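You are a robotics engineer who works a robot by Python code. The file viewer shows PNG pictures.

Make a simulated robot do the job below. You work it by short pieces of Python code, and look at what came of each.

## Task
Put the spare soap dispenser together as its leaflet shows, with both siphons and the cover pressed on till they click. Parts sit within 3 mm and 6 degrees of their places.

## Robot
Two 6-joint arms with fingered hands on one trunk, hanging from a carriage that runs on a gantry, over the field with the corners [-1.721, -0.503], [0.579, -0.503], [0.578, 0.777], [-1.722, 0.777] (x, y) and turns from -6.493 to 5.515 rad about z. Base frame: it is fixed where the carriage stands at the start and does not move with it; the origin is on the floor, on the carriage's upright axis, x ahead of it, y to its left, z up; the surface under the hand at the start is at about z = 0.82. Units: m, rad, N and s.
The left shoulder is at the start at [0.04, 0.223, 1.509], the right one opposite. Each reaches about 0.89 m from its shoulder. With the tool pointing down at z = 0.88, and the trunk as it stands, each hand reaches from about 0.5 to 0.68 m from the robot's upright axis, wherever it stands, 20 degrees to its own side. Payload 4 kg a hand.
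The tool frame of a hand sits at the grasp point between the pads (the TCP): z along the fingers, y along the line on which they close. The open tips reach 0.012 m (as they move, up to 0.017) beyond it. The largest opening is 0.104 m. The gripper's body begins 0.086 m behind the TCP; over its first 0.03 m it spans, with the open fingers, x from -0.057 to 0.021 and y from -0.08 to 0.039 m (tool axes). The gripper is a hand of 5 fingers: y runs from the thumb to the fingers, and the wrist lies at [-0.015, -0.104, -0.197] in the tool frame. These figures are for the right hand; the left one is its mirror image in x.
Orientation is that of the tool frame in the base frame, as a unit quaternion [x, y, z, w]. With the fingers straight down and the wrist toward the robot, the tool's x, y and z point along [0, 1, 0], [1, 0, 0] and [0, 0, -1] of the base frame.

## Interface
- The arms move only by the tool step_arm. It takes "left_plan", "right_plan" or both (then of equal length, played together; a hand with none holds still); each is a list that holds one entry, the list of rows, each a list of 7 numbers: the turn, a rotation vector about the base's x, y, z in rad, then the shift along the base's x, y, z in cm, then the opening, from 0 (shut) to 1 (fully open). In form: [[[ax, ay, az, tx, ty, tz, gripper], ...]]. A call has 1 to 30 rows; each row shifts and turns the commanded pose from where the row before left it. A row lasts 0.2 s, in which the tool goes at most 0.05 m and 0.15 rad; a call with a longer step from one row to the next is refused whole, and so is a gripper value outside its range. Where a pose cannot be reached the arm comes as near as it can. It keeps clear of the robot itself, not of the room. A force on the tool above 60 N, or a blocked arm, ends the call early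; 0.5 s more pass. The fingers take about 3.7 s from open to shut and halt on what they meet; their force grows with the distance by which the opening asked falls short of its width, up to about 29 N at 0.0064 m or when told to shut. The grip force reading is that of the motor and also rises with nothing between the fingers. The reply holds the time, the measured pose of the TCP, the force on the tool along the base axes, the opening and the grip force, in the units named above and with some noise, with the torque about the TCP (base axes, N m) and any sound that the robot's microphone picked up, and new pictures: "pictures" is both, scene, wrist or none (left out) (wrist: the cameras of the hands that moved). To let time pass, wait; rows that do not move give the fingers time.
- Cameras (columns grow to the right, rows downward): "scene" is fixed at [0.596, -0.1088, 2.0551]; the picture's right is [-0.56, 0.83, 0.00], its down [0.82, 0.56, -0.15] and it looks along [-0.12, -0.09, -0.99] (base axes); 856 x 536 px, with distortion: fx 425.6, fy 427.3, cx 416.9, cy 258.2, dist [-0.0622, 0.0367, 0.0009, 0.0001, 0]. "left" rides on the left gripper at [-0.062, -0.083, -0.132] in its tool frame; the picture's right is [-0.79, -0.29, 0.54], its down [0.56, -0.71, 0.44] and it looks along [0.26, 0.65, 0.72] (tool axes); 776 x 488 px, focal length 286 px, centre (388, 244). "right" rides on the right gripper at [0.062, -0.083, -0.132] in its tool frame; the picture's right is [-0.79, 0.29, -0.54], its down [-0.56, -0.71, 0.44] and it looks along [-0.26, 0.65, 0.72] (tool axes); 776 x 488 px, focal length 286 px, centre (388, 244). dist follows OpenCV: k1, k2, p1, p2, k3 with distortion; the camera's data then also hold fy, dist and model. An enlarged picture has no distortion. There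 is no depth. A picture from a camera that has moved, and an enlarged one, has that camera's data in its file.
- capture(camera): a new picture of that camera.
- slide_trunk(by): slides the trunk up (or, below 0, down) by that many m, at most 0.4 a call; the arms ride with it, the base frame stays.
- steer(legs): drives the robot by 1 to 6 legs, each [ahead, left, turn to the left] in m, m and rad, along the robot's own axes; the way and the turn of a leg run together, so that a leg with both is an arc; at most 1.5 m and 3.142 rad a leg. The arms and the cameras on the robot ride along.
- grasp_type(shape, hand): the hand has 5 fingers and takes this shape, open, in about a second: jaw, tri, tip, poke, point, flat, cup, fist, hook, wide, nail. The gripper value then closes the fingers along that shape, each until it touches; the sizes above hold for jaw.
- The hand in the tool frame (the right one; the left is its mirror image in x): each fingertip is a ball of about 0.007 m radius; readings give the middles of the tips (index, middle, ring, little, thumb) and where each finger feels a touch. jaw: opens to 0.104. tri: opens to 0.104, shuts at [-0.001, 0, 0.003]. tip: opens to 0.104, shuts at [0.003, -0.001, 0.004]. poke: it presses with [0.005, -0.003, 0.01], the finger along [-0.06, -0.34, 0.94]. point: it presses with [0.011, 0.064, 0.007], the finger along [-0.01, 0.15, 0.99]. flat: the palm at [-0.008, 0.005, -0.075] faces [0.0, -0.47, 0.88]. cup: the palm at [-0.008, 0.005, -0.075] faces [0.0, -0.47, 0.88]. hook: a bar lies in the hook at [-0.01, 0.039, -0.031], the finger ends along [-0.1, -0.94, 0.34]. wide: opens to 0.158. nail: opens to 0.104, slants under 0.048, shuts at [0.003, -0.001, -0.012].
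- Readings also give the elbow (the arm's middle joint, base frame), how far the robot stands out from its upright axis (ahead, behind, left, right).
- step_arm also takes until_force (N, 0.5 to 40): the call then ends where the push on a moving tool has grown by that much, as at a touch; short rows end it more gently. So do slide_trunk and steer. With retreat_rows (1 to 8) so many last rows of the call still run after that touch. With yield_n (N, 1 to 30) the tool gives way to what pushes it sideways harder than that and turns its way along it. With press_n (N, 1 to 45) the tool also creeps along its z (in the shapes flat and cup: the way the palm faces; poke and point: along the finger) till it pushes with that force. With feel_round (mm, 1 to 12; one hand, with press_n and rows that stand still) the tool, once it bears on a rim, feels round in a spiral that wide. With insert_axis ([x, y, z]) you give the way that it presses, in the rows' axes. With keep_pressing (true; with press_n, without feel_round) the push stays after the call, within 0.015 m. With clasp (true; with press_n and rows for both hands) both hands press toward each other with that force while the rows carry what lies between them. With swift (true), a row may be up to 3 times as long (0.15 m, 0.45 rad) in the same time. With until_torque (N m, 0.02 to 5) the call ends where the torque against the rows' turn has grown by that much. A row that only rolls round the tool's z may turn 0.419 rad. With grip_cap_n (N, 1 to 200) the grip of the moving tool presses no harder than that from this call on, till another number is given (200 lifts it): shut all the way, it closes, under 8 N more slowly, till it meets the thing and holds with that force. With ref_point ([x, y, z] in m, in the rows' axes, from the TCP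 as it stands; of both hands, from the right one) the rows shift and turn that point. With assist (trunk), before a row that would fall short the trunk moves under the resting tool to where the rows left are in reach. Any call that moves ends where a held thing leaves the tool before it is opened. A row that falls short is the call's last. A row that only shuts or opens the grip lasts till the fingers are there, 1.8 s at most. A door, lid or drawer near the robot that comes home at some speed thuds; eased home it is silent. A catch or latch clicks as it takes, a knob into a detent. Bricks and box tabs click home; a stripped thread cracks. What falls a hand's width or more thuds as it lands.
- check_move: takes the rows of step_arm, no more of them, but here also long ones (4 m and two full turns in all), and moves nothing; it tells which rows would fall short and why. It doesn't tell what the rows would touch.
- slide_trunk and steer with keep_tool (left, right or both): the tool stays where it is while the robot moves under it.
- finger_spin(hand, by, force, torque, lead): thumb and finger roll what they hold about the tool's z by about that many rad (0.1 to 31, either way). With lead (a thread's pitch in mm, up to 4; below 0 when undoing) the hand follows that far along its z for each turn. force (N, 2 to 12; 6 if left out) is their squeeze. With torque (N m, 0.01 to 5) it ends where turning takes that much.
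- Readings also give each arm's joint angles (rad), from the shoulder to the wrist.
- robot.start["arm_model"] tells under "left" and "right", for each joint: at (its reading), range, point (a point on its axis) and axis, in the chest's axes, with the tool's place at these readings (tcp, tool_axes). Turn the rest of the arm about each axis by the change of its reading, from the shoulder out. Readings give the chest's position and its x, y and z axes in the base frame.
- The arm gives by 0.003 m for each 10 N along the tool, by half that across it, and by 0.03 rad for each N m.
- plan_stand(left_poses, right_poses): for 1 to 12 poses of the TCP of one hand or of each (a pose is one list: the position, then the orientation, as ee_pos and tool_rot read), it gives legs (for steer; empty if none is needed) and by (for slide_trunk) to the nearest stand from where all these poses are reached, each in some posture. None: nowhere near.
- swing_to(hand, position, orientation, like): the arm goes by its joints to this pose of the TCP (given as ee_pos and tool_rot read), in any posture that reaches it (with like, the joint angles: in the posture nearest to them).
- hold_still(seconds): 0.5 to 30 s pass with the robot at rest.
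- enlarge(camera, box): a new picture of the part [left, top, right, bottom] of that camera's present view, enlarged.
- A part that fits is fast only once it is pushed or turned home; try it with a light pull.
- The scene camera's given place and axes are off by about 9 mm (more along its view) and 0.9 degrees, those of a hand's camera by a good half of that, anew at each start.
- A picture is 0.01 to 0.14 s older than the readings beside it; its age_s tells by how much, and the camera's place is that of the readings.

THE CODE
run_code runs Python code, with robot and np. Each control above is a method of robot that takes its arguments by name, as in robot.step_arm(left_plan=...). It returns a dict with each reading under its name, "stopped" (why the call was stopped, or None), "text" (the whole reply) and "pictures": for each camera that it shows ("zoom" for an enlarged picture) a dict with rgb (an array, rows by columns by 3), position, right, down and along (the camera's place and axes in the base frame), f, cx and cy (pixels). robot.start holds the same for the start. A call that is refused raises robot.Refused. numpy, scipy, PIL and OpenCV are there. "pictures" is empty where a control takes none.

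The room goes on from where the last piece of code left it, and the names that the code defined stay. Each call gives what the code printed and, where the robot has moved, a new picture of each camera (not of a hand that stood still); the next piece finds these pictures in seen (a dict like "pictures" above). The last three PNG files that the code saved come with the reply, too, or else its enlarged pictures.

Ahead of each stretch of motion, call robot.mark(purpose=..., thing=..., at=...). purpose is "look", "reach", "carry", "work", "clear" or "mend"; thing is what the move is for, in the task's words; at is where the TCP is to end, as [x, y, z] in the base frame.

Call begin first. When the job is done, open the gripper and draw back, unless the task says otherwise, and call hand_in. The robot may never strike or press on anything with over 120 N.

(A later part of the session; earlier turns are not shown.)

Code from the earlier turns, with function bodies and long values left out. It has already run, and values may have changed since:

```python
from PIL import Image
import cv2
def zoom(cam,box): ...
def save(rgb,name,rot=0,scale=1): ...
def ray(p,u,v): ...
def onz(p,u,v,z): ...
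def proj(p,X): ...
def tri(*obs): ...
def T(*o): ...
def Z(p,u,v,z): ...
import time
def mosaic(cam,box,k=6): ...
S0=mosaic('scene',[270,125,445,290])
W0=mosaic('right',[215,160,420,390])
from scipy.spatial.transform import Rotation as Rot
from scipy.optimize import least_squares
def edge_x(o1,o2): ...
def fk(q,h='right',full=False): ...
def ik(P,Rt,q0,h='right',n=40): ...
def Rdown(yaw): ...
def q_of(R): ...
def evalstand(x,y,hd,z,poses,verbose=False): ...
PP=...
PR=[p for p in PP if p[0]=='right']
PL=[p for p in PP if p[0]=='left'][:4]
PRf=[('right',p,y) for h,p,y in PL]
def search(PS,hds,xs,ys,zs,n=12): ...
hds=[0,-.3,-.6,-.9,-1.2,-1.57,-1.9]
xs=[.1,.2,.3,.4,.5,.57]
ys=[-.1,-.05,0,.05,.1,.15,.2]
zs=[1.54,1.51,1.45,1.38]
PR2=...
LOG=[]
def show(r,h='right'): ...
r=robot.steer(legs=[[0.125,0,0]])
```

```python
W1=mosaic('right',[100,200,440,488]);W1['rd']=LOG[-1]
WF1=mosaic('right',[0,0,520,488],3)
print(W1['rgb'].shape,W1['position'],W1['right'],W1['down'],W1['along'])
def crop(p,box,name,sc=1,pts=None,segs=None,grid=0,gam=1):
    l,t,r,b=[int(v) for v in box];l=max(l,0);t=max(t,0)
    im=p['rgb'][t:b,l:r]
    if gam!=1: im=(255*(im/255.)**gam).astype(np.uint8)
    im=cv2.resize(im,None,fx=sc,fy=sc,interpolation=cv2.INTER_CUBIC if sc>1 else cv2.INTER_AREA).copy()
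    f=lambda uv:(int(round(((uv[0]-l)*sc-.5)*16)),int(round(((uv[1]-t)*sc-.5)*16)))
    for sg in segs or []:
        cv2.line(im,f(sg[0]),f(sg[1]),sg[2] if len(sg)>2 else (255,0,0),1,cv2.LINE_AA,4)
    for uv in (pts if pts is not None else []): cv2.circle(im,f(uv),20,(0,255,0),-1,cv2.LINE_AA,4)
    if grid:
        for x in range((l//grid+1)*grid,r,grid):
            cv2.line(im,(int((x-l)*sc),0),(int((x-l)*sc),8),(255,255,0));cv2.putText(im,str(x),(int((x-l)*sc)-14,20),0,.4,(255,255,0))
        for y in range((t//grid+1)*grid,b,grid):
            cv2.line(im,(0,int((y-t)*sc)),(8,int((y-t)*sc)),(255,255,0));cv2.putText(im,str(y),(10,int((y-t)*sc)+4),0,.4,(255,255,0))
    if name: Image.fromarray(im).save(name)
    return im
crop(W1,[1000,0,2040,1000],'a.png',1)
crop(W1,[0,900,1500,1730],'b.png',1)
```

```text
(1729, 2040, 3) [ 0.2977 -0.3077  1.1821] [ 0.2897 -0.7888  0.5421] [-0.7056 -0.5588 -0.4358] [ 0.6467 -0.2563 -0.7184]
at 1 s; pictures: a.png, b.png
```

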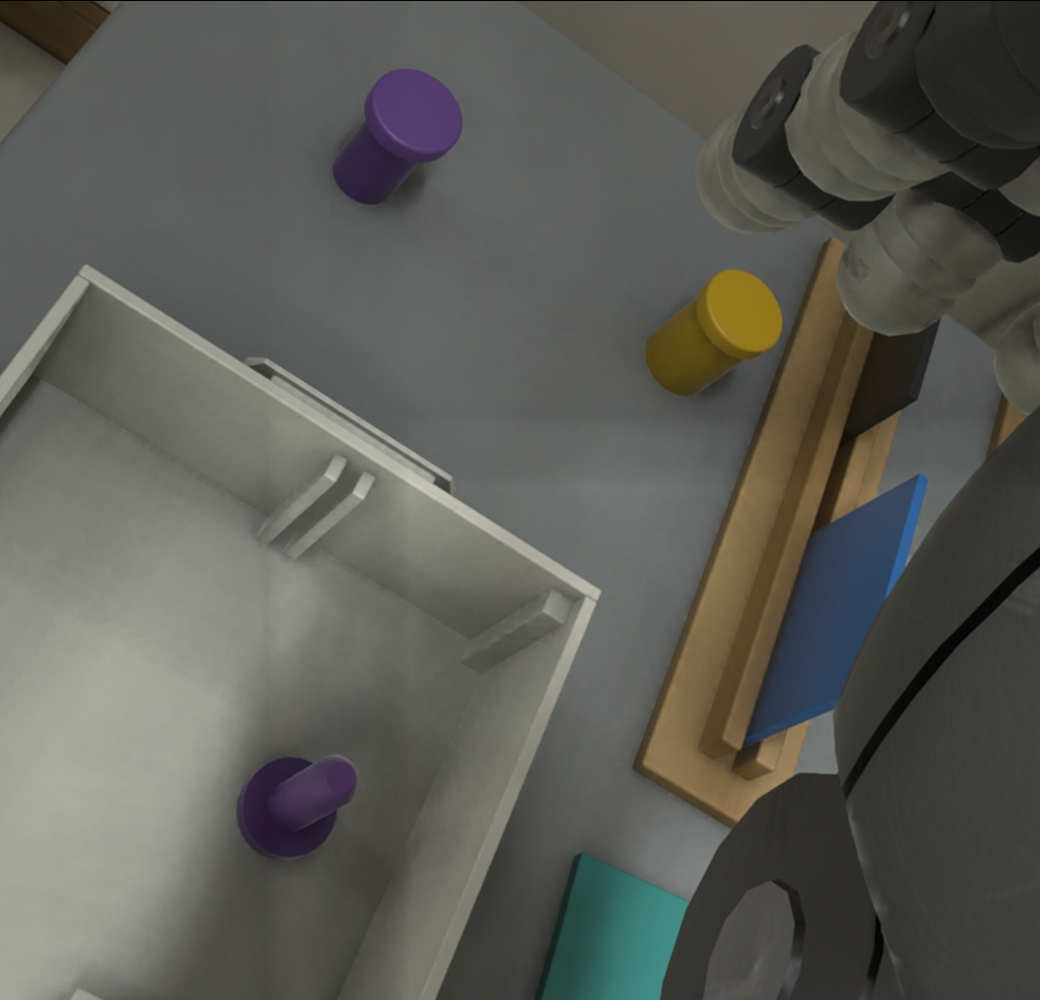

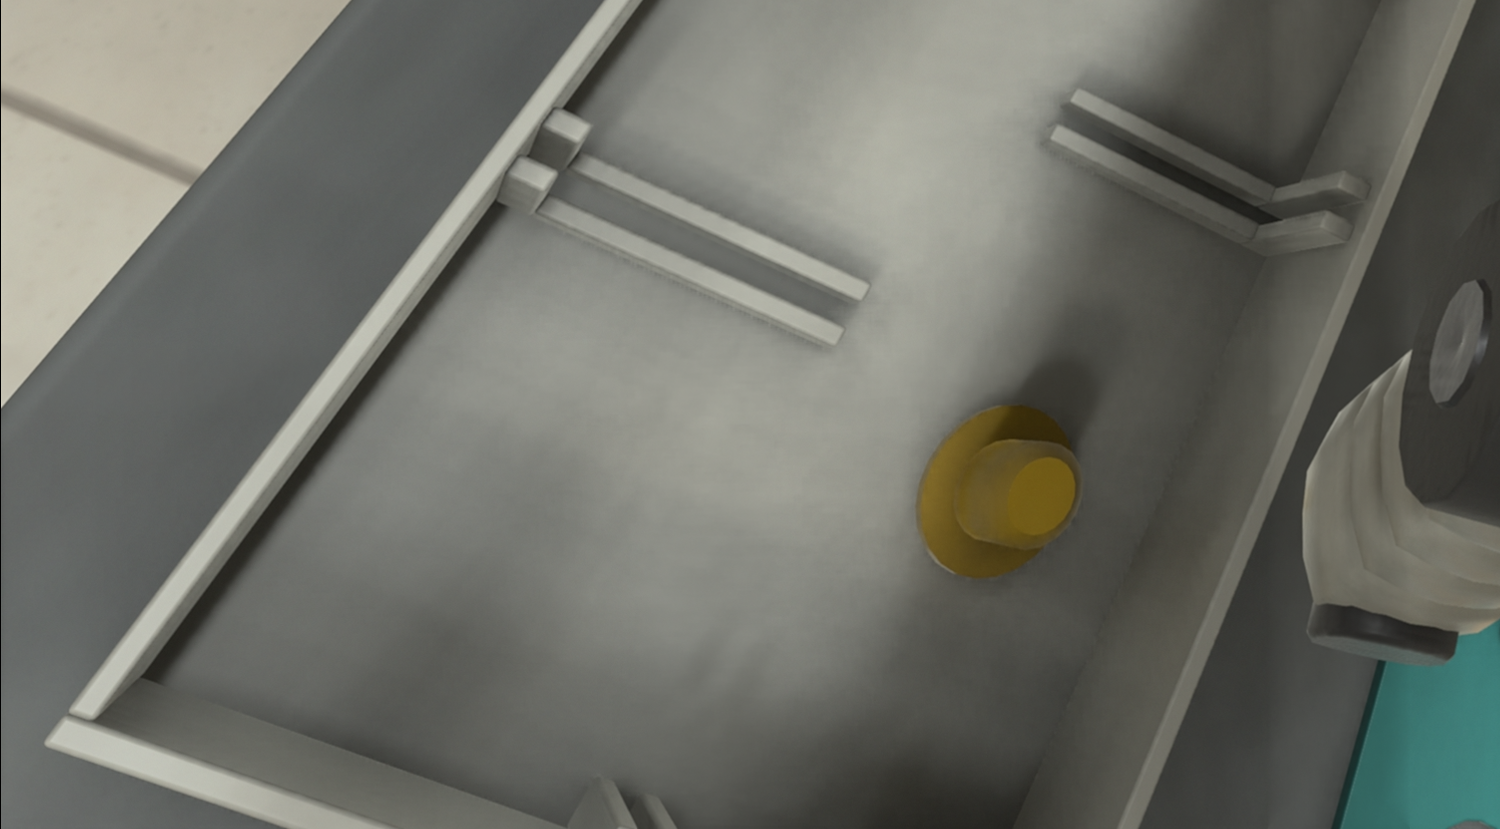

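```python
CUR={'right':[np.array(LOG[-1]['right_ee_pos']),Rdown(0),1.0],'left':[np.array(LOG[-1]['left_ee_pos']),Rdown(0),1.0]}
def path_rows(h,way,R1=None,g=None,vmax=0.035,wmax=0.13,blend=0.03,rspan=(0,1),gspan=(0,1),nmin=2):
    P0,R0_,g0=CUR[h]
    pts=[P0]+[np.array(w,float) for w in way]
    dense=[pts[0]]
    for i in range(1,len(pts)-1):
        a,b,c=pts[i-1],pts[i],pts[i+1]
        d=min(blend,np.linalg.norm(a-b)*(.9 if i==1 else .5),np.linalg.norm(c-b)*(.9 if i==len(pts)-2 else .5))
        p=b+(a-b)/np.linalg.norm(a-b)*d;q=b+(c-b)/np.linalg.norm(c-b)*d
        for t in np.linspace(0,1,12): dense.append((1-t)**2*p+2*t*(1-t)*b+t*t*q)
    dense.append(pts[-1]);dense=np.array(dense)
    sl=np.r_[0,np.cumsum(np.linalg.norm(np.diff(dense,axis=0),axis=1))]
    if R1 is None:R1=R0_
    if g is None:g=g0
    rv=Rot.from_matrix(R1@R0_.T).as_rotvec()
    for n in range(nmin,31):
        v=np.minimum(1,np.minimum(np.arange(n)+1,n-np.arange(n))/2.5);u=np.r_[0,np.cumsum(v)/v.sum()]
        P=np.array([np.interp(u*sl[-1],sl,dense[:,k]) for k in range(3)]).T
        ur=np.clip((u-rspan[0])/(rspan[1]-rspan[0]),0,1);ug=np.clip((u-gspan[0])/(gspan[1]-gspan[0]),0,1)
        if np.linalg.norm(np.diff(P,axis=0),axis=1).max()<=vmax and np.diff(ur).max()*np.linalg.norm(rv)<=wmax:break
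    rows=[[*map(float,rv*(ur[i+1]-ur[i])),*map(float,(P[i+1]-P[i])*100),float(g0+(g-g0)*ug[i+1])] for i in range(n)]
    return rows,[pts[-1],R1,g]
def run(h,rows,end,**kw):
    r=robot.step_arm(**{h+'_plan':[rows]},**kw);show(r,h)
    CUR[h]=end
    if r['stopped'] or 'press_n' in kw or 'yield_n' in kw:
        CUR[h][0]=np.array(r[h+'_ee_pos'])
    extra=[l for l in r['text'].split('\n') if not l.startswith(('left_','right_','time_s','trunk travel','robot x','stands out','chest '))]
    if extra: print('   >>',extra)
    return r
def go(h,way,R1=None,g=None,kw={},**k):
    rows,end=path_rows(h,way,R1,g,**k);return run(h,rows,end,**kw)
def chk(h,way,R1=None,g=None,**k):
    rows,end=path_rows(h,way,R1,g,**k);print(len(rows),robot.check_move(**{h+'_plan':[rows]})['text'])
robot.mark(purpose='reach',thing='long dividing wall',at=[0.34,-0.553,0.86])
r=robot.grasp_type(shape='tri',hand='right');show(r);print(r['right_fingertips'])
chk('right',[[0.35,-0.385,0.985]],Rdown(-90),0.3)
r=go('right',[[0.35,-0.385,0.985]],Rdown(-90),0.3);print(r['right_fingertips'],r['chest position'])
W2=mosaic('right',[60,130,470,488]);W2['rd']=LOG[-1]
crop(W2,[0,0,3000,3000],'a.png',.55)
```

```text
t 2.4 stopped: None | ee_pos=[0.3806, -0.3685, 1.0505] tool_rot=[0.706, 0.708, 0.0, 0.0] force=[-0.7, 0.2, 1.3] torque=[0.01, -0.03, -0.03] grip_width=0.1038 finger_force=0.1
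[[0.0113, 0.058, 0.0034], [-0.0095, 0.0582, 0.0038], [-0.0261, -0.0069, -0.0507], [-0.0418, -0.0111, -0.0558], [0.0, -0.059, 0.0017]]
14 every row is in reach
right fingertips at the last pose, as now bent (base frame): [[0.361, -0.443, 0.981], [0.34, -0.444, 0.98], [0.324, -0.378, 1.035], [0.308, -0.374, 1.04], [0.35, -0.326, 0.982]]
t 5.7 stopped: None | ee_pos=[0.3499, -0.3847, 0.9846] tool_rot=[1.0, 0.001, 0.002, 0.0] force=[-0.4, 0.2, 0.6] torque=[-0.01, -0.01, -0.02] grip_width=0.0337 finger_force=2.9
    right joints allow a turn about the tool's z of [0.698, -4.014]
   >> ["right joints allow a turn about the tool's z of: [0.698, -4.014]"]
[[0.0071, 0.0211, 0.0035], [-0.0097, 0.0225, 0.004], [-0.0262, -0.0069, -0.0551], [-0.0416, -0.01, -0.0622], [0.0003, -0.0234, 0.0025]] [0.1234, -0.0004, 1.5089]
at 6 s; pictures: scene, right, a.png
```

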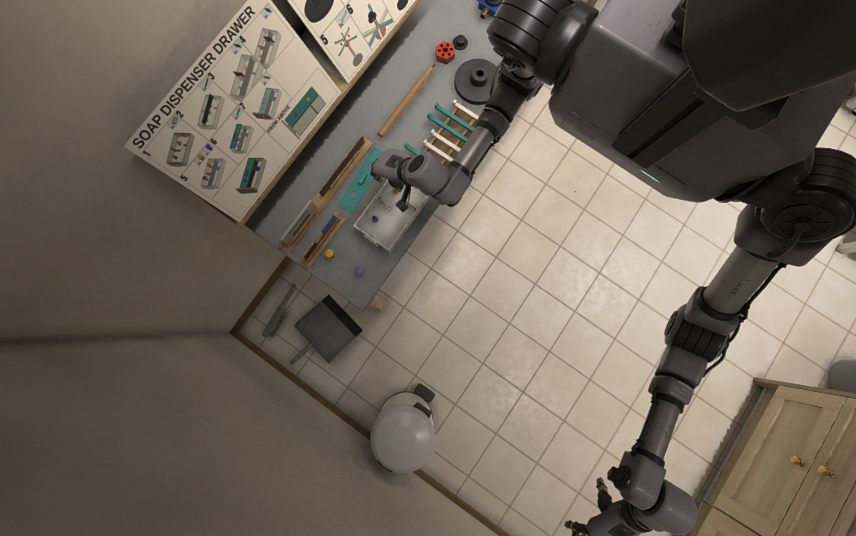

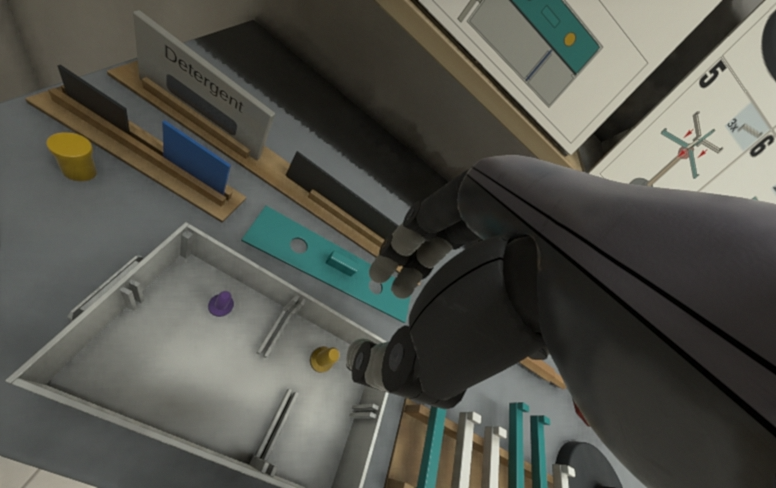

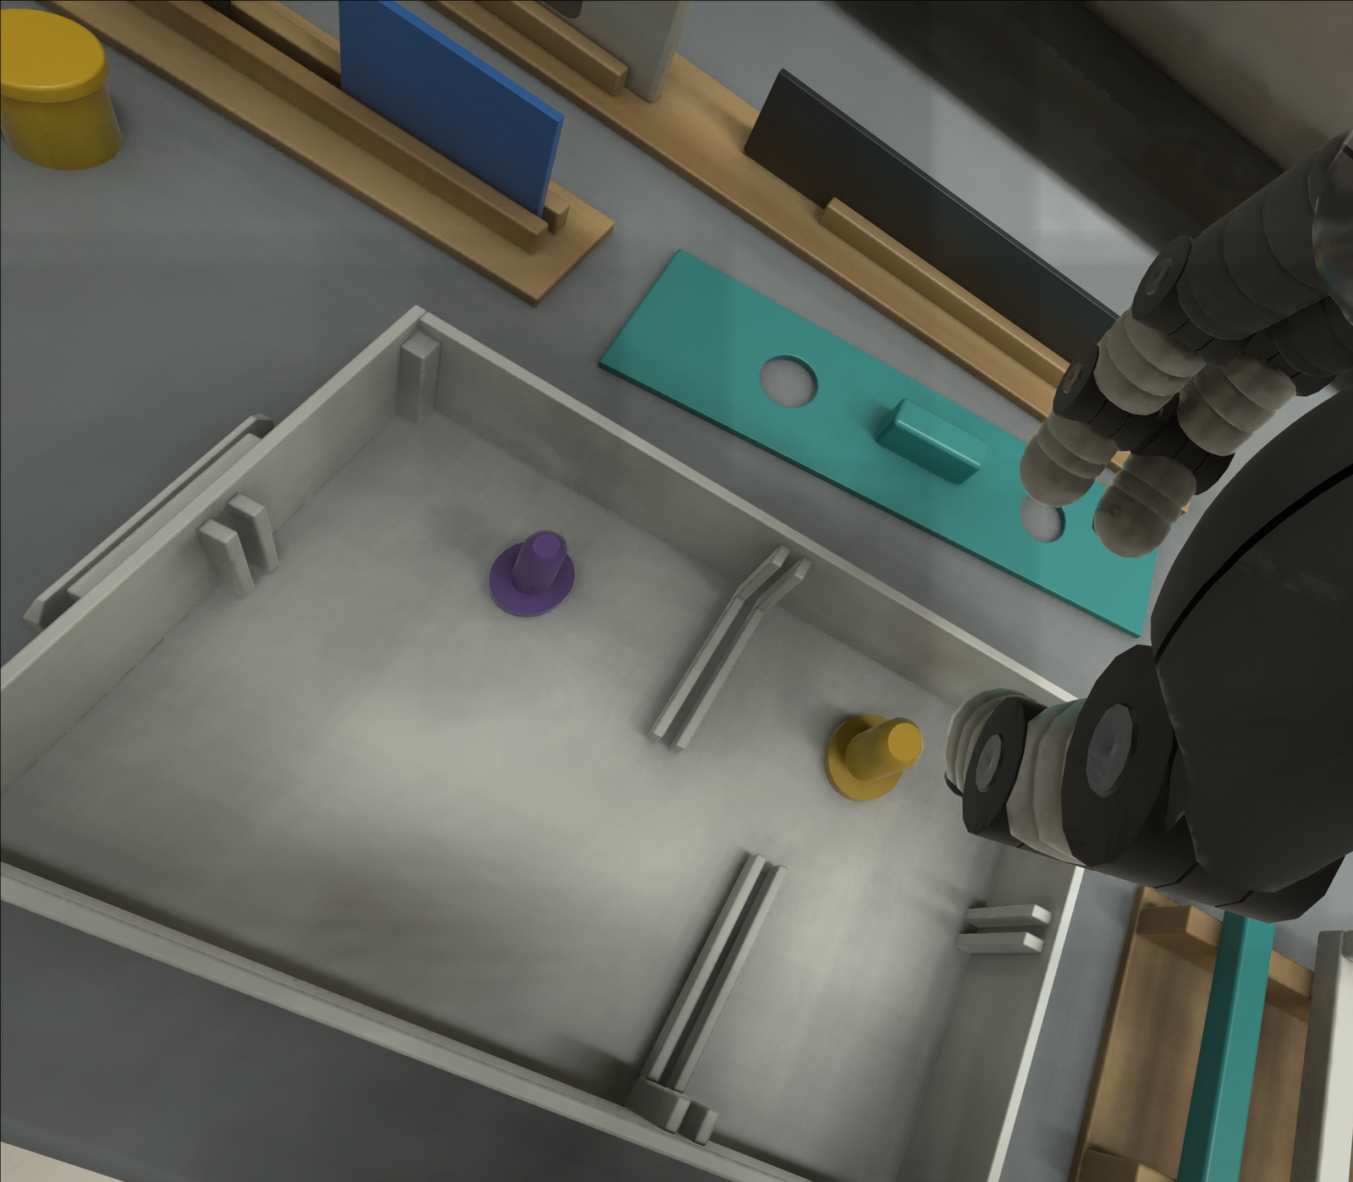

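```python
W2b=mosaic('right',[0,0,470,488]);W2b['rd']=LOG[-1]
S2=mosaic('scene',[270,125,445,290])
print(W2['cx'],W2['cy'],W2b['cx'],W2b['cy'],S2['cx'],S2['cy'],S0['cx'],S0['cy'])
ox,oy=W2b['cx']-W2['cx'],W2b['cy']-W2['cy']
w2=lambda u,v:(u/.55+ox,v/.55+oy)
w1a=lambda u,v:(u+1000,v);w1b=lambda u,v:(u,v+900)
V={'S0':S0,'W0':W0,'W1':W1,'W2':W2b}
OBS={
'A':{'S0':(989,395),'W0':(78,926),'W1':w1b(46,743)},
'B':{'S0':(725,758),'W0':(665,147),'W1':w1a(85,265)},
'C':{'S0':(513,611),'W1':w1a(601,591),'W2':w2(417,305)},
'D':{'W0':(729,1283)},
'yel':{'S0':(764,386),'W0':(686,941),'W1':w1b(1042,496),'W2':w2(903,742)},
'pur':{'S0':(636,560),'W0':(870,561),'W1':w1a(341,776),'W2':w2(546,547)},
'cov1':{'S0':(507,540),'W0':(1047,676),'W1':w1a(583,854),'W2':w2(600,361)},
'cov2':{'S0':(417,490),'W0':(1196,760),'W2':w2(680,250)},
'hole':{'S0':(516,425),'W0':(1085,888),'W2':w2(789,381)},
'rack':{'S0':(465,574),'W0':(1088,617),'W1':w1a(640,762),'W2':w2(537,298)},
'ps':{'S0':(542,880),'W0':(897,77),'W1':w1a(415,111)},
'ys':{'S0':(366,776),'W1':w1a(743,310)},
'ribF1':{'S0':(625,675),'W0':(859,324),'W1':w1a(335,467),'W2':w2(217,531)},
'ribF2':{'S0':(616,669),'W0':(880,341),'W1':w1a(363,486),'W2':w2(247,505)},
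'ribB1':{'S0':(876,335),'W2':w2(1031,942)},
'ribB2':{'S0':(865,328),'W2':w2(1040,914)},
}
def camR(p): 
    R=np.array([p['right'],p['down'],p['along']]).T;U,_,Vt=np.linalg.svd(R);return U@Vt
def corr(p,d):
    R=camR(p);R2=R@Rot.from_rotvec(d[:3]).as_matrix()
    q=dict(p);q.update(position=np.asarray(p['position'])+R@d[3:6],right=R2[:,0],down=R2[:,1],along=R2[:,2]);return q
names=[n for n in OBS if len(OBS[n])>1]
X0=np.array([tri(*[(V[v],*uv) for v,uv in OBS[n].items()])[0] for n in names])
wv=['W0','W1','W2']
def cams(x):
    C={'S0':corr(S0,x[:6])}
    for i,v in enumerate(wv): C[v]=corr(V[v],x[6:12]+x[12+6*i:18+6*i])
    return C
def resf(x):
    C=cams(x);X=x[30:].reshape(-1,3);r=[]
    for n,Xi in zip(names,X):
        for v,uv in OBS[n].items(): r+=list((proj(C[v],Xi)-uv)/(1 if v=='S0' else 1.5))
    r+=list(x[:3]/.012)+list(x[3:6]/.009)+list(x[6:9]/.007)+list(x[9:12]/.004)
    r+=list(x[12:30]/np.tile([.001]*3+[.0005]*3,3))
    return np.array(r)
sol=least_squares(resf,np.r_[np.zeros(30),X0.ravel()],x_scale=.001)
print(sol.cost,sol.x[:12]);sd=np.sqrt(np.diag(np.linalg.inv(sol.jac.T@sol.jac)));print(sd[:12])
for n,Xi,s_ in zip(names,sol.x[30:].reshape(-1,3),sd[30:].reshape(-1,3)): print(n,Xi,s_)
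x_pts=sol.x.copy()
crop(W2b,[100,40,1900,1400],'a.png',.75)
```

```text
1969 685 2329 1465 894 807 894 807
24.38309508588181 [-0.0002 -0.0092 -0.0158 -0.0026  0.0043 -0.0075  0.0045  0.0033 -0.0009  0.0035 -0.0029  0.0062]
[0.0046 0.0045 0.0046 0.0056 0.0059 0.0064 0.0034 0.0032 0.0037 0.0024 0.0018 0.0028]
A [ 0.2676 -0.2981  0.8742] [0.0008 0.0008 0.0044]
B [ 0.4859 -0.2978  0.8742] [0.0012 0.001  0.0046]
C [ 0.4865 -0.4222  0.8734] [0.0011 0.001  0.0046]
yel [ 0.3243 -0.3932  0.8565] [0.0006 0.0006 0.0044]
pur [ 0.4302 -0.3927  0.8572] [0.0008 0.0008 0.0046]
cov1 [ 0.4547 -0.4591  0.8266] [0.001  0.001  0.0048]
cov2 [ 0.4597 -0.5109  0.8263] [0.0011 0.0012 0.0048]
hole [ 0.4046 -0.4902  0.8263] [0.0008 0.001  0.0047]
rack [ 0.4804 -0.4651  0.8274] [0.0011 0.0011 0.0048]
ps [ 0.582  -0.3369  0.8566] [0.0017 0.0013 0.0048]
ys [ 0.5905 -0.4359  0.8561] [0.0017 0.0014 0.0048]
ribF1 [ 0.4805 -0.3604  0.8692] [0.0011 0.0009 0.0047]
ribF2 [ 0.4805 -0.3672  0.8687] [0.0011 0.0009 0.0047]
ribB1 [ 0.2726 -0.3618  0.8645] [0.0014 0.0008 0.0051]
ribB2 [ 0.2732 -0.3683  0.8659] [0.0014 0.0009 0.0051]
at 6 s; pictures: a.png
```

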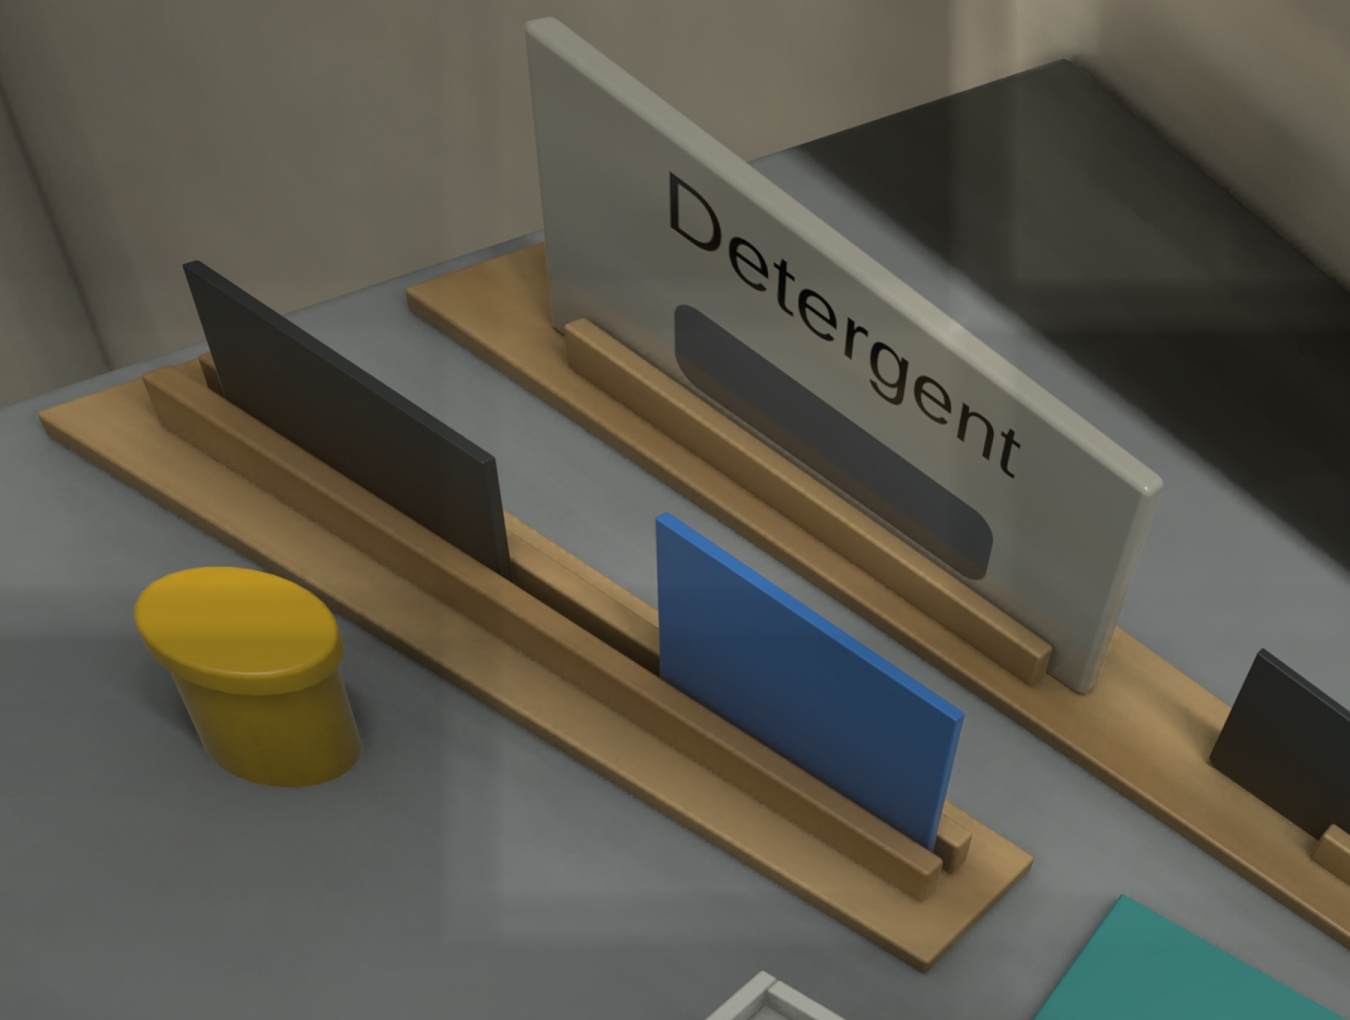

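```python
c=robot.capture(camera='right');print(c.keys(),c['text'][:200]);pc=c['pictures']['right']
print(pc['position'],W2['position'],W2b['position'],seen['right']['position'] if 'right' in seen else None)
for p in (W0,W1,W2b):
    rd=p['rd'];Rt=Rot.from_quat(rd['right_tool_rot']).as_matrix()
    print(Rt.T@(p['position']-rd['right_ee_pos']),(Rt.T@camR(p)).T.ravel())
    P,R=fk(rd['right_joint angles']);print('  fk',P+rd['chest position'],rd['right_ee_pos'])
ims=[]
for p in (W1,W2b):
    rd=p['rd'];Rt=Rot.from_quat(rd['right_tool_rot']).as_matrix();C=corr(p,x_pts[6:12]);segs=[]
    for tip in rd['right_fingertips']:
        c0=Rt@np.array(tip)+rd['right_ee_pos'];d=c0-C['position'];d/=np.linalg.norm(d);e1=np.cross(d,[0,0,1]);e1/=np.linalg.norm(e1);e2=np.cross(d,e1)
        uv=proj(C,[c0+.007*(np.cos(a)*e1+np.sin(a)*e2) for a in np.linspace(0,2*np.pi,30)])
        segs+=[(uv[i],uv[i+1]) for i in range(29)]
    ims.append(crop(p,[1640,50,2040,850] if p is W1 else [2050,1450,2550,2250],None,1,segs=segs))
save(np.hstack(ims),'a.png')
```

```text
dict_keys(['stopped', 'text', 'taken', 'pictures']) taken
[ 0.4107 -0.3016  1.1161] [ 0.4107 -0.3016  1.1161] [ 0.4107 -0.3016  1.1161] [ 0.4107 -0.3016  1.1161]
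[ 0.0608 -0.082  -0.1327] [-0.7887  0.2856 -0.5445 -0.5571 -0.7065  0.4364 -0.2601  0.6475  0.7163]
  fk [ 0.2572 -0.3688  1.0497] [0.256, -0.3687, 1.05]
[ 0.0612 -0.0824 -0.1314] [-0.7888  0.2867 -0.5437 -0.5574 -0.7066  0.436  -0.2591  0.647   0.7171]
  fk [ 0.3796 -0.3689  1.0494] [0.3801, -0.3685, 1.0505]
[ 0.0615 -0.083  -0.1313] [-0.7893  0.2888 -0.5418 -0.5574 -0.7073  0.4349 -0.2576  0.6453  0.7192]
  fk [ 0.3499 -0.3854  0.9843] [0.3499, -0.3847, 0.9846]
at 6 s; pictures: a.png
```

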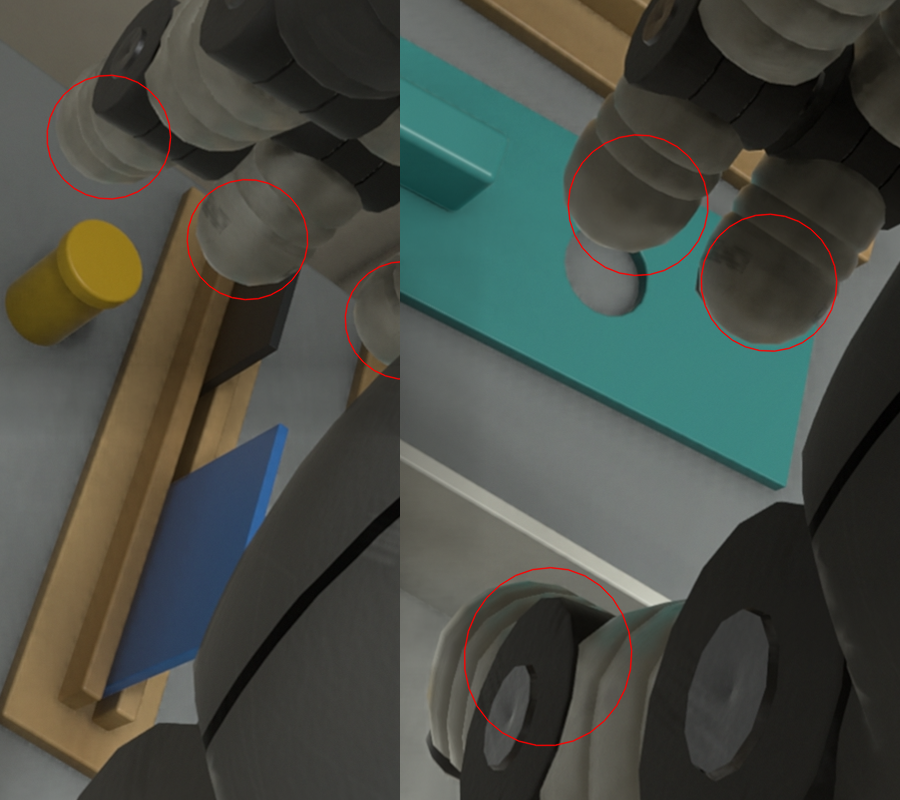

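```python
from scipy.ndimage import map_coordinates, gaussian_filter1d
# model dims in mm ; poses in mm / mrad
D=dict(L=218.6,W=124.5,H=50.5,t=3,fl=3,ly=-3.8,lg=3.8,rt=3,rd=6,lh=44,dx=0,dg=3.8,dh=44,de=-9,bx=-39,bg=3.8,bh=44,be=2,rh=7,
 px=53,py=-33,yx=-53,yy=-33,ph=33.5,pr=3.5,yr=5.5,pcr=11,ycr=13,ch=6,
 nk=4,nw=23,hd=3,hw=28,ty=0,th=44,nh=44,cp=6,cph=46,
 lL=211,lH=42,lT=3,dL=52,dH=42,dT=3,bL=60,bH=42,bT=3,fL=140,fH=66,fT=7,cL=211,cW=52,cT=3,hL=36,hW=12,hH=16,cx=53,cr=11,cy=0,
 psR=12,psr=9,psH=33,psc=5,ysR=12,ysr=11,ysH=33,ysc=5)
def bx(x0,x1,y0,y1,z0,z1): return [min(x0,x1),min(y0,y1),z0,max(x0,x1),max(y0,y1),z1]
def geom(n,d):
    g=type('o',(),d);B=[];C=[]
    if n=='drawer':
        a,b=g.L/2,g.W/2;ai,bi=a-g.t,b-g.t
        B=[bx(ai,a,-b,b,0,g.H),bx(-a,-ai,-b,b,0,g.H),bx(-ai,ai,bi,b,0,g.H),bx(-ai,ai,-b,-bi,0,g.H),bx(-ai,ai,-bi,bi,0,g.fl)]
        for s in(-1,1):
            for e in(-1,1): B.append(bx(e*ai,e*(ai-g.rd),g.ly+s*g.lg/2,g.ly+s*(g.lg/2+g.rt),g.fl,g.lh))
            B.append(bx(g.dx+s*g.dg/2,g.dx+s*(g.dg/2+g.rt),-bi,-bi+g.rd,g.fl,g.dh));B.append(bx(g.dx+s*g.dg/2,g.dx+s*(g.dg/2+g.rt),-bi+g.rd,g.de,g.fl,g.rh))
            B.append(bx(g.bx+s*g.bg/2,g.bx+s*(g.bg/2+g.rt),bi,bi-g.rd,g.fl,g.bh));B.append(bx(g.bx+s*g.bg/2,g.bx+s*(g.bg/2+g.rt),bi-g.rd,g.be,g.fl,g.rh))
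            B.append(bx(s*ai,s*(ai-g.cp),-bi,-bi+g.cp,g.fl,g.cph))
        B+=[bx(a,a+g.nk,g.ty-g.nw,g.ty+g.nw,0,g.nh),bx(a+g.nk,a+g.nk+g.hd,g.ty-g.hw,g.ty+g.hw,0,g.th)]
        C=[[g.px,g.py,g.ch,g.ph,g.pr,0],[g.yx,g.yy,g.ch,g.ph,g.yr,0],[g.px,g.py,g.fl,g.ch,g.pcr,0],[g.yx,g.yy,g.fl,g.ch,g.ycr,0]]
    elif n in('long','dark','blue','front'):
        k=n[0];B=[bx(-d[k+'L']/2,d[k+'L']/2,-d[k+'T']/2,d[k+'T']/2,0,d[k+'H'])]
    elif n=='cover':
        B=[bx(-g.cL/2,g.cL/2,-g.cW/2,g.cW/2,0,g.cT),bx(-g.hL/2,g.hL/2,g.cy-g.hW/2,g.cy+g.hW/2,g.cT,g.hH)];C=[[s*g.cx,g.cy,g.cT-.05,g.cT,g.cr,0] for s in(-1,1)]
    else:
        C=[[0,0,d[n+'H']-d[n+'c'],d[n+'H'],d[n+'R'],1],[0,0,0,d[n+'H']-d[n+'c'],d[n+'r'],1]]
    return np.array(B,float).reshape(-1,6),np.array(C,float).reshape(-1,6)
BEV=dict(drawer=.5,long=.5,dark=.5,blue=.5,front=1.3,cover=.5,ps=0,ys=0)
def oR(p): return Rot.from_euler('z',p[5]/1000).as_matrix()@Rot.from_rotvec([p[3]/1000,p[4]/1000,0]).as_matrix()
def occl(o,X,B,C,eps=.12):
    d=X-o;hit=np.zeros(len(X),bool)
    with np.errstate(all='ignore'):
        for b in B:
            t0=(b[:3]+eps-o)/d;t1=(b[3:]-eps-o)/d
            a=np.minimum(t0,t1).max(1);c=np.maximum(t0,t1).min(1);hit|=(a<c)&(a<1)&(c>0)
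        for c in C:
            if c[3]-c[2]<.3: continue
            oo=o[:2]-c[:2];A=(d[:,:2]**2).sum(1);Bq=d[:,:2]@oo;disc=Bq**2-A*(oo@oo-(c[4]-eps)**2);sq=np.sqrt(disc)
            z0=(c[2]+eps-o[2])/d[:,2];z1=(c[3]-eps-o[2])/d[:,2]
            a=np.maximum((-Bq-sq)/A,np.minimum(z0,z1));e=np.minimum((-Bq+sq)/A,np.maximum(z0,z1));hit|=(disc>0)&(a<e)&(a<1)
    return hit
def samples(n,d,o,step=2.5):
    # linear map: X = M@[B.ravel,C.ravel] + off
    B,C=geom(n,d);nb=B.size;K=nb+C.size;M=[];off=[];Tn=[];eid=[];own=[];e=0
    for i,b in enumerate(B):
        for ax in range(3):
            a1,a2=(ax+1)%3,(ax+2)%3;ln=b[3+ax]-b[ax];m=int(np.clip((ln-1.5)/step,1,30))
            for s1 in(0,1):
                for s2 in(0,1):
                    e+=1
                    v1=(o[a1]-b[3*s1+a1])*(2*s1-1)>0;v2=(o[a2]-b[3*s2+a2])*(2*s2-1)>0
                    if not(v1 or v2):continue
                    of=np.zeros(3)
                    if v1!=v2:
                        w=np.array([o[a2]-b[3*s2+a2],o[a1]-b[3*s1+a1]]);w=np.abs(w)/np.linalg.norm(w)
                        of[a1]=(2*s1-1)*BEV[n]*(w[0]-1);of[a2]=(2*s2-1)*BEV[n]*(w[1]-1)
                    else: of[a1]=-(2*s1-1)*BEV[n]*.29;of[a2]=-(2*s2-1)*BEV[n]*.29
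                    for t in (.8+(np.arange(m)+.5)/m*(ln-1.6))/ln:
                        Mi=np.zeros((3,K));Mi[ax,6*i+ax]=1-t;Mi[ax,6*i+3+ax]=t;Mi[a1,6*i+3*s1+a1]=1;Mi[a2,6*i+3*s2+a2]=1
                        M.append(Mi);off.append(of);Tn.append(np.eye(3)[ax]);eid.append(e);own.append(i)
    for i,c in enumerate(C):
        k=nb+6*i
        def add(a,t,tn):
            Mi=np.zeros((3,K));Mi[0,k]=1;Mi[1,k+1]=1;Mi[0,k+4]=np.cos(a);Mi[1,k+4]=np.sin(a);Mi[2,k+2]=1-t;Mi[2,k+3]=t
            M.append(Mi);off.append(np.zeros(3));Tn.append(np.array(tn,float));eid.append(e);own.append(-1)
        for t in([1,0] if c[5] else [1]):
            for j,a in enumerate(np.linspace(0,2*np.pi,36,endpoint=False)):
                if j%6==0:e+=1
                add(a,t,[-np.sin(a),np.cos(a),0])
        if c[5]:
            oo=o[:2]-c[:2]
            if np.linalg.norm(oo)>c[4]:
                for s in(-1,1):
                    e+=1
                    for t in np.linspace(.1,.9,max(2,int((c[3]-c[2])/2))): add(np.arctan2(oo[1],oo[0])+s*np.arccos(c[4]/np.linalg.norm(oo)),t,[0,0,1])
    M=np.array(M);off=np.array(off);own=np.array(own);X=M@np.r_[B.ravel(),C.ravel()];keep=np.ones(len(X),bool)
    for i,b in enumerate(B): keep&=~(((X>b[:3]-.2)&(X<b[3:]+.2)).all(1)&(own!=i)&(own>=0))
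    return M[keep],off[keep],np.array(Tn)[keep],np.array(eid)[keep],X[keep]
PRM={k:np.array([float(v)]) for k,v in D.items()}
def dims(P=None): P=P or PRM;return {k:float(P[k][0]) for k in D}
VW={}
def addview(name,p,objs,mask=None,occ={}):
    VW[name]=dict(p=p,objs=objs,mask=mask,occ=occ);PRM['v_'+name]=np.zeros(6)
def vcam(name,P=None):
    P=P or PRM;p=VW[name]['p'];return corr(p,(P['c_'+p['cam']]+P['v_'+name])/1000)
def pose(k,P=None):
    P=P or PRM;p=P[k];return oR(p),p[:3]+[0,0,P['zt'][0]]
def measure(name,w_mm,only=None,wmin=2.5):
    v=VW[name];C=vcam(name);d=dims();out=[];img=v['p']['rgb'];oc=C['position']*1000
    for n,k in v['objs'].items():
        if only and n not in only: continue
        R,t=pose(k);M,off,Tn,eid,X=samples(n,d,R.T@(oc-t));Xw=X@R.T+t;vis=np.ones(len(X),bool)
        for n2,k2 in {**v['objs'],**v['occ']}.items():
            R2,t2=pose(k2);vis&=~occl(R2.T@(oc-t2),(Xw-t2)@R2,*geom(n2,d))
        if k.endswith('_0') and n in('long','dark','blue','front'): vis&=X[:,2]>12
        Xw=(X+off)@R.T+t;uv=proj(C,Xw/1000);tg=proj(C,(Xw+Tn@R.T)/1000)-uv;ln=np.linalg.norm(tg,axis=1);tg/=ln[:,None];nr=tg[:,::-1]*[1,-1]
        dep=(Xw-oc)@C['along'];ppm=C['f']/dep
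        vis&=(dep>0)&(uv[:,0]>15)&(uv[:,1]>15)&(uv[:,0]<img.shape[1]-15)&(uv[:,1]<img.shape[0]-15)&(ln>.2*ppm)
        for poly in v['mask'] or []:
            poly=np.array(poly,np.float32);vis&=np.array([cv2.pointPolygonTest(poly,(float(a),float(b)),False)<0 for a,b in uv])
        rec=[]
        for i in np.nonzero(vis)[0]:
            w=max(wmin,w_mm*ppm[i]);ss=np.arange(-np.ceil(w)-4,np.ceil(w)+4.01,.5);tt=np.linspace(-1,1,7)*max(1.5,.7*ln[i])
            G=(uv[i]-.5+ss[:,None,None]*nr[i]+tt[None,:,None]*tg[i]).astype(np.float32)
            pr=cv2.remap(img,G[...,0],G[...,1],cv2.INTER_LINEAR).astype(float).mean(1)
            g=np.linalg.norm(gaussian_filter1d(pr,1.6 if ppm[i]<3 else 2.4,axis=0,order=1),axis=1)*2
            pk=np.nonzero((g[1:-1]>g[:-2])&(g[1:-1]>=g[2:])&(np.abs(ss[1:-1])<=w))[0]+1
            if not len(pk):continue
            j=pk[np.argmax(g[pk]*np.exp(-.5*(ss[pk]/(.6*w))**2))]
            if g[j]<1.8:continue
            s=ss[j]+.25*(g[j-1]-g[j+1])/(g[j-1]-2*g[j]+g[j+1]);rec.append((i,s,min(1,g[j]/7)))
        if not rec: continue
        rec=np.array(rec);I=rec[:,0].astype(int);cnt=np.bincount(eid[I])[eid[I]]
        out.append(dict(view=name,n=n,k=k,M=M[I],off=off[I],uv=uv[I]+nr[I]*rec[:,1:2],nr=nr[I],sig=np.hypot(.12*ppm[I],.35),w=rec[:,2]/np.sqrt(np.maximum(1,cnt/4)),ppm=ppm[I]))
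    return out
def eres(ms,P):
    d=dims(P);gc={};cc={};r=[]
    for m in ms:
        if m['n'] not in gc: B,C=geom(m['n'],d);gc[m['n']]=np.r_[B.ravel(),C.ravel()]
        if m['view'] not in cc: cc[m['view']]=vcam(m['view'],P)
        R,t=pose(m['k'],P);uv=proj(cc[m['view']],((m['M']@gc[m['n']]+m['off'])@R.T+t)/1000)
        r.append(((uv-m['uv'])*m['nr']).sum(1)/m['sig'])
    return r
SD={}
def fit(views,free,ws=(1.5,1,.7,.5),only=None,extra=None,quiet=False):
    # free: key -> sigma (array; 0 = fixed) or (mean,sigma)
    idx=[];mu=[];sg=[]
    for k,s in free.items():
        m=PRM[k].copy()
        if isinstance(s,tuple): m=np.broadcast_to(s[0],m.shape);s=s[1]
        s=np.broadcast_to(s,m.shape)
        for j in range(len(m)):
            if s[j]>0: idx.append((k,j));mu.append(m[j]);sg.append(s[j])
    mu=np.array(mu,float);sg=np.array(sg,float)
    def setx(x):
        P={k:v.copy() for k,v in PRM.items()}
        for (k,j),val in zip(idx,x):P[k][j]=val
        return P
    for w in ws:
        ms=[m for v in views for m in measure(v,w,only)];wt=np.concatenate([m['w'] for m in ms]);x=np.array([PRM[k][j] for k,j in idx])
        def f(x): P=setx(x);return np.concatenate(eres(ms,P)+([extra(P)] if extra else []))
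        r0=f(x);J=np.array([(f(x+np.eye(len(x))[i]*.01)-r0)/.01 for i in range(len(x))]).T;dx=np.zeros(len(x));ne=len(wt)
        for it in range(12):
            r=r0+J@dx;c=max(1.8,w*8*.6**it);ww=np.r_[wt/np.sqrt(1+(r[:ne]/c)**2),np.ones(len(r)-ne)]
            A=(J*ww[:,None]);Hh=A.T@A+np.diag(1/sg**2);dx=-np.linalg.solve(Hh,A.T@(r0*ww)+(x-mu)/sg**2)
        PRM.update(setx(x+dx))
    sd=np.sqrt(np.diag(np.linalg.inv(Hh)))
    for (k,j),s in zip(idx,sd): SD.setdefault(k,np.zeros(len(PRM[k])))[j]=s
    if not quiet: print('; '.join(f"{m['view']}/{m['n']} n={len(r)} {np.median(np.abs(r*m['sig']/m['ppm'])):.2f}mm" for m,r in zip(ms,eres(ms,PRM))))
def overlay(name,box,fn,sc=1,gam=1,only=None):
    v=VW[name];C=vcam(name);d=dims();oc=C['position']*1000;segs=[]
    for n,k in v['objs'].items():
        if only and n not in only: continue
        R,t=pose(k);M,off,Tn,eid,X=samples(n,d,R.T@(oc-t));Xw=X@R.T+t;vis=(Xw-oc)@C['along']>10
        for n2,k2 in {**v['objs'],**v['occ']}.items():
            R2,t2=pose(k2);vis&=~occl(R2.T@(oc-t2),(Xw-t2)@R2,*geom(n2,d))
        Xw=((X+off)@R.T+t)[vis];Tw=(Tn@R.T)[vis]*.6
        segs+=[(a,b,(255,0,0) if n=='drawer' else (0,255,0)) for a,b in zip(proj(C,(Xw-Tw)/1000),proj(C,(Xw+Tw)/1000))]
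    return crop(v['p'],box,fn,sc,segs=segs,gam=gam)
PRM['c_scene']=x_pts[:6]*1000;PRM['c_right']=x_pts[6:12]*1000;PRM['zt']=np.array([823.5])
Cc=cams(x_pts);w2c=lambda u,v:(u/.75+100,v/.75+40)
def T2(a,b): return tri((Cc['S0'],*a),(Cc['W2'],*b))
for n,a,b in [('dark+',(214,797),w2c(191,263)),('dark-',(284,713),w2c(489,460)),('blue+',(316,649),w2c(662,516)),('blue-',(392,547),w2c(959,717)),('front+',(73,693),w2c(538,21)),('front-',(253,459),w2c(1152,488)),('long+',(305,412),w2c(1261,651))]:
    print(n,T2(a,b))
print(onz(Cc['S0'],566,72,.869),onz(Cc['S0'],624,250,.8264))
```

```text
dark+ (array([ 0.6406, -0.4848,  0.8688]), [0.6, 0.6])
dark- (array([ 0.5886, -0.4836,  0.8687]), [0.7, 0.7])
blue+ (array([ 0.5558, -0.485 ,  0.8831]), [0.4, 0.4])
blue- (array([ 0.4955, -0.4855,  0.8826]), [0.3, 0.3])
front+ (array([ 0.6388, -0.5584,  0.9002]), [0.6, 0.6])
front- (array([ 0.5012, -0.5593,  0.8984]), [0.4, 0.4])
long+ (array([ 0.4659, -0.5626,  0.8743]), [0.2, 0.2])
[ 0.2519 -0.5648  0.869 ] [ 0.2992 -0.5004  0.8264]
at 6 s; pictures: none, as the robot has not moved
```

```python
def setd(**k):
    for a,b in k.items(): PRM[a]=np.array([float(b)])
print(onz(Cc['S0'],566,72,.8743))
setd(lH=46.5,dH=41.3,bH=55.3,fH=72,lL=212)
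PRM['drawer_0']=np.array([377.,-360.2,0,0,0,2]);PRM['long_0']=np.array([359.6,-562.7,4,0,0,1.])
PRM['dark_0']=np.array([614.6,-484.2,4,0,0,0.]);PRM['blue_0']=np.array([525.6,-485.2,4,0,0,0.]);PRM['front_0']=np.array([570,-559,4,0,0,0.])
PRM['cover_0']=np.array([351.9,-495.3,0,0,0,96.]);PRM['ps_0']=np.array([582,-336.9,0,0,0,0.]);PRM['ys_0']=np.array([590.5,-435.9,0,0,0,0.])
ALL0={n:n+'_0' for n in BEV}
def raw2m(p,poly): return [((u-388)*6+p['cx'],(v-244)*6+p['cy']) for u,v in poly]
open_mask=[(776,150),(480,150),(420,188),(390,208),(380,232),(405,245),(412,258),(432,258),(430,275),(408,305),(404,328),(385,340),(372,372),(340,388),(314,432),(318,458),(345,462),(385,445),(420,422),(460,412),(545,360),(620,488),(776,488)]
tri_mask=[(776,150),(480,150),(410,205),(385,235),(367,268),(372,283),(390,285),(395,298),(412,300),(406,325),(385,340),(355,336),(344,352),(350,384),(420,404),(460,410),(545,362),(620,488),(776,488)]
addview('S0',S0,dict(ALL0),[[(730,0),(670,160),(715,235),(775,272),(820,298),(850,250),(880,145),(990,50),(990,0)]])
addview('W0',W0,dict(ALL0),[raw2m(W0,open_mask)]);addview('W1',W1,dict(ALL0),[raw2m(W1,open_mask)]);addview('W2',W2b,dict(ALL0),[raw2m(W2b,tri_mask)])
t=time.time()
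overlay('S0',[40,50,1010,930],'a.png',1.4);overlay('W2',[300,1200,2400,2900],'b.png',.65);print(time.time()-t)
```

```text
[ 0.2534 -0.5628  0.8743]
1.8367388248443604
at 6 s; pictures: a.png, b.png
```

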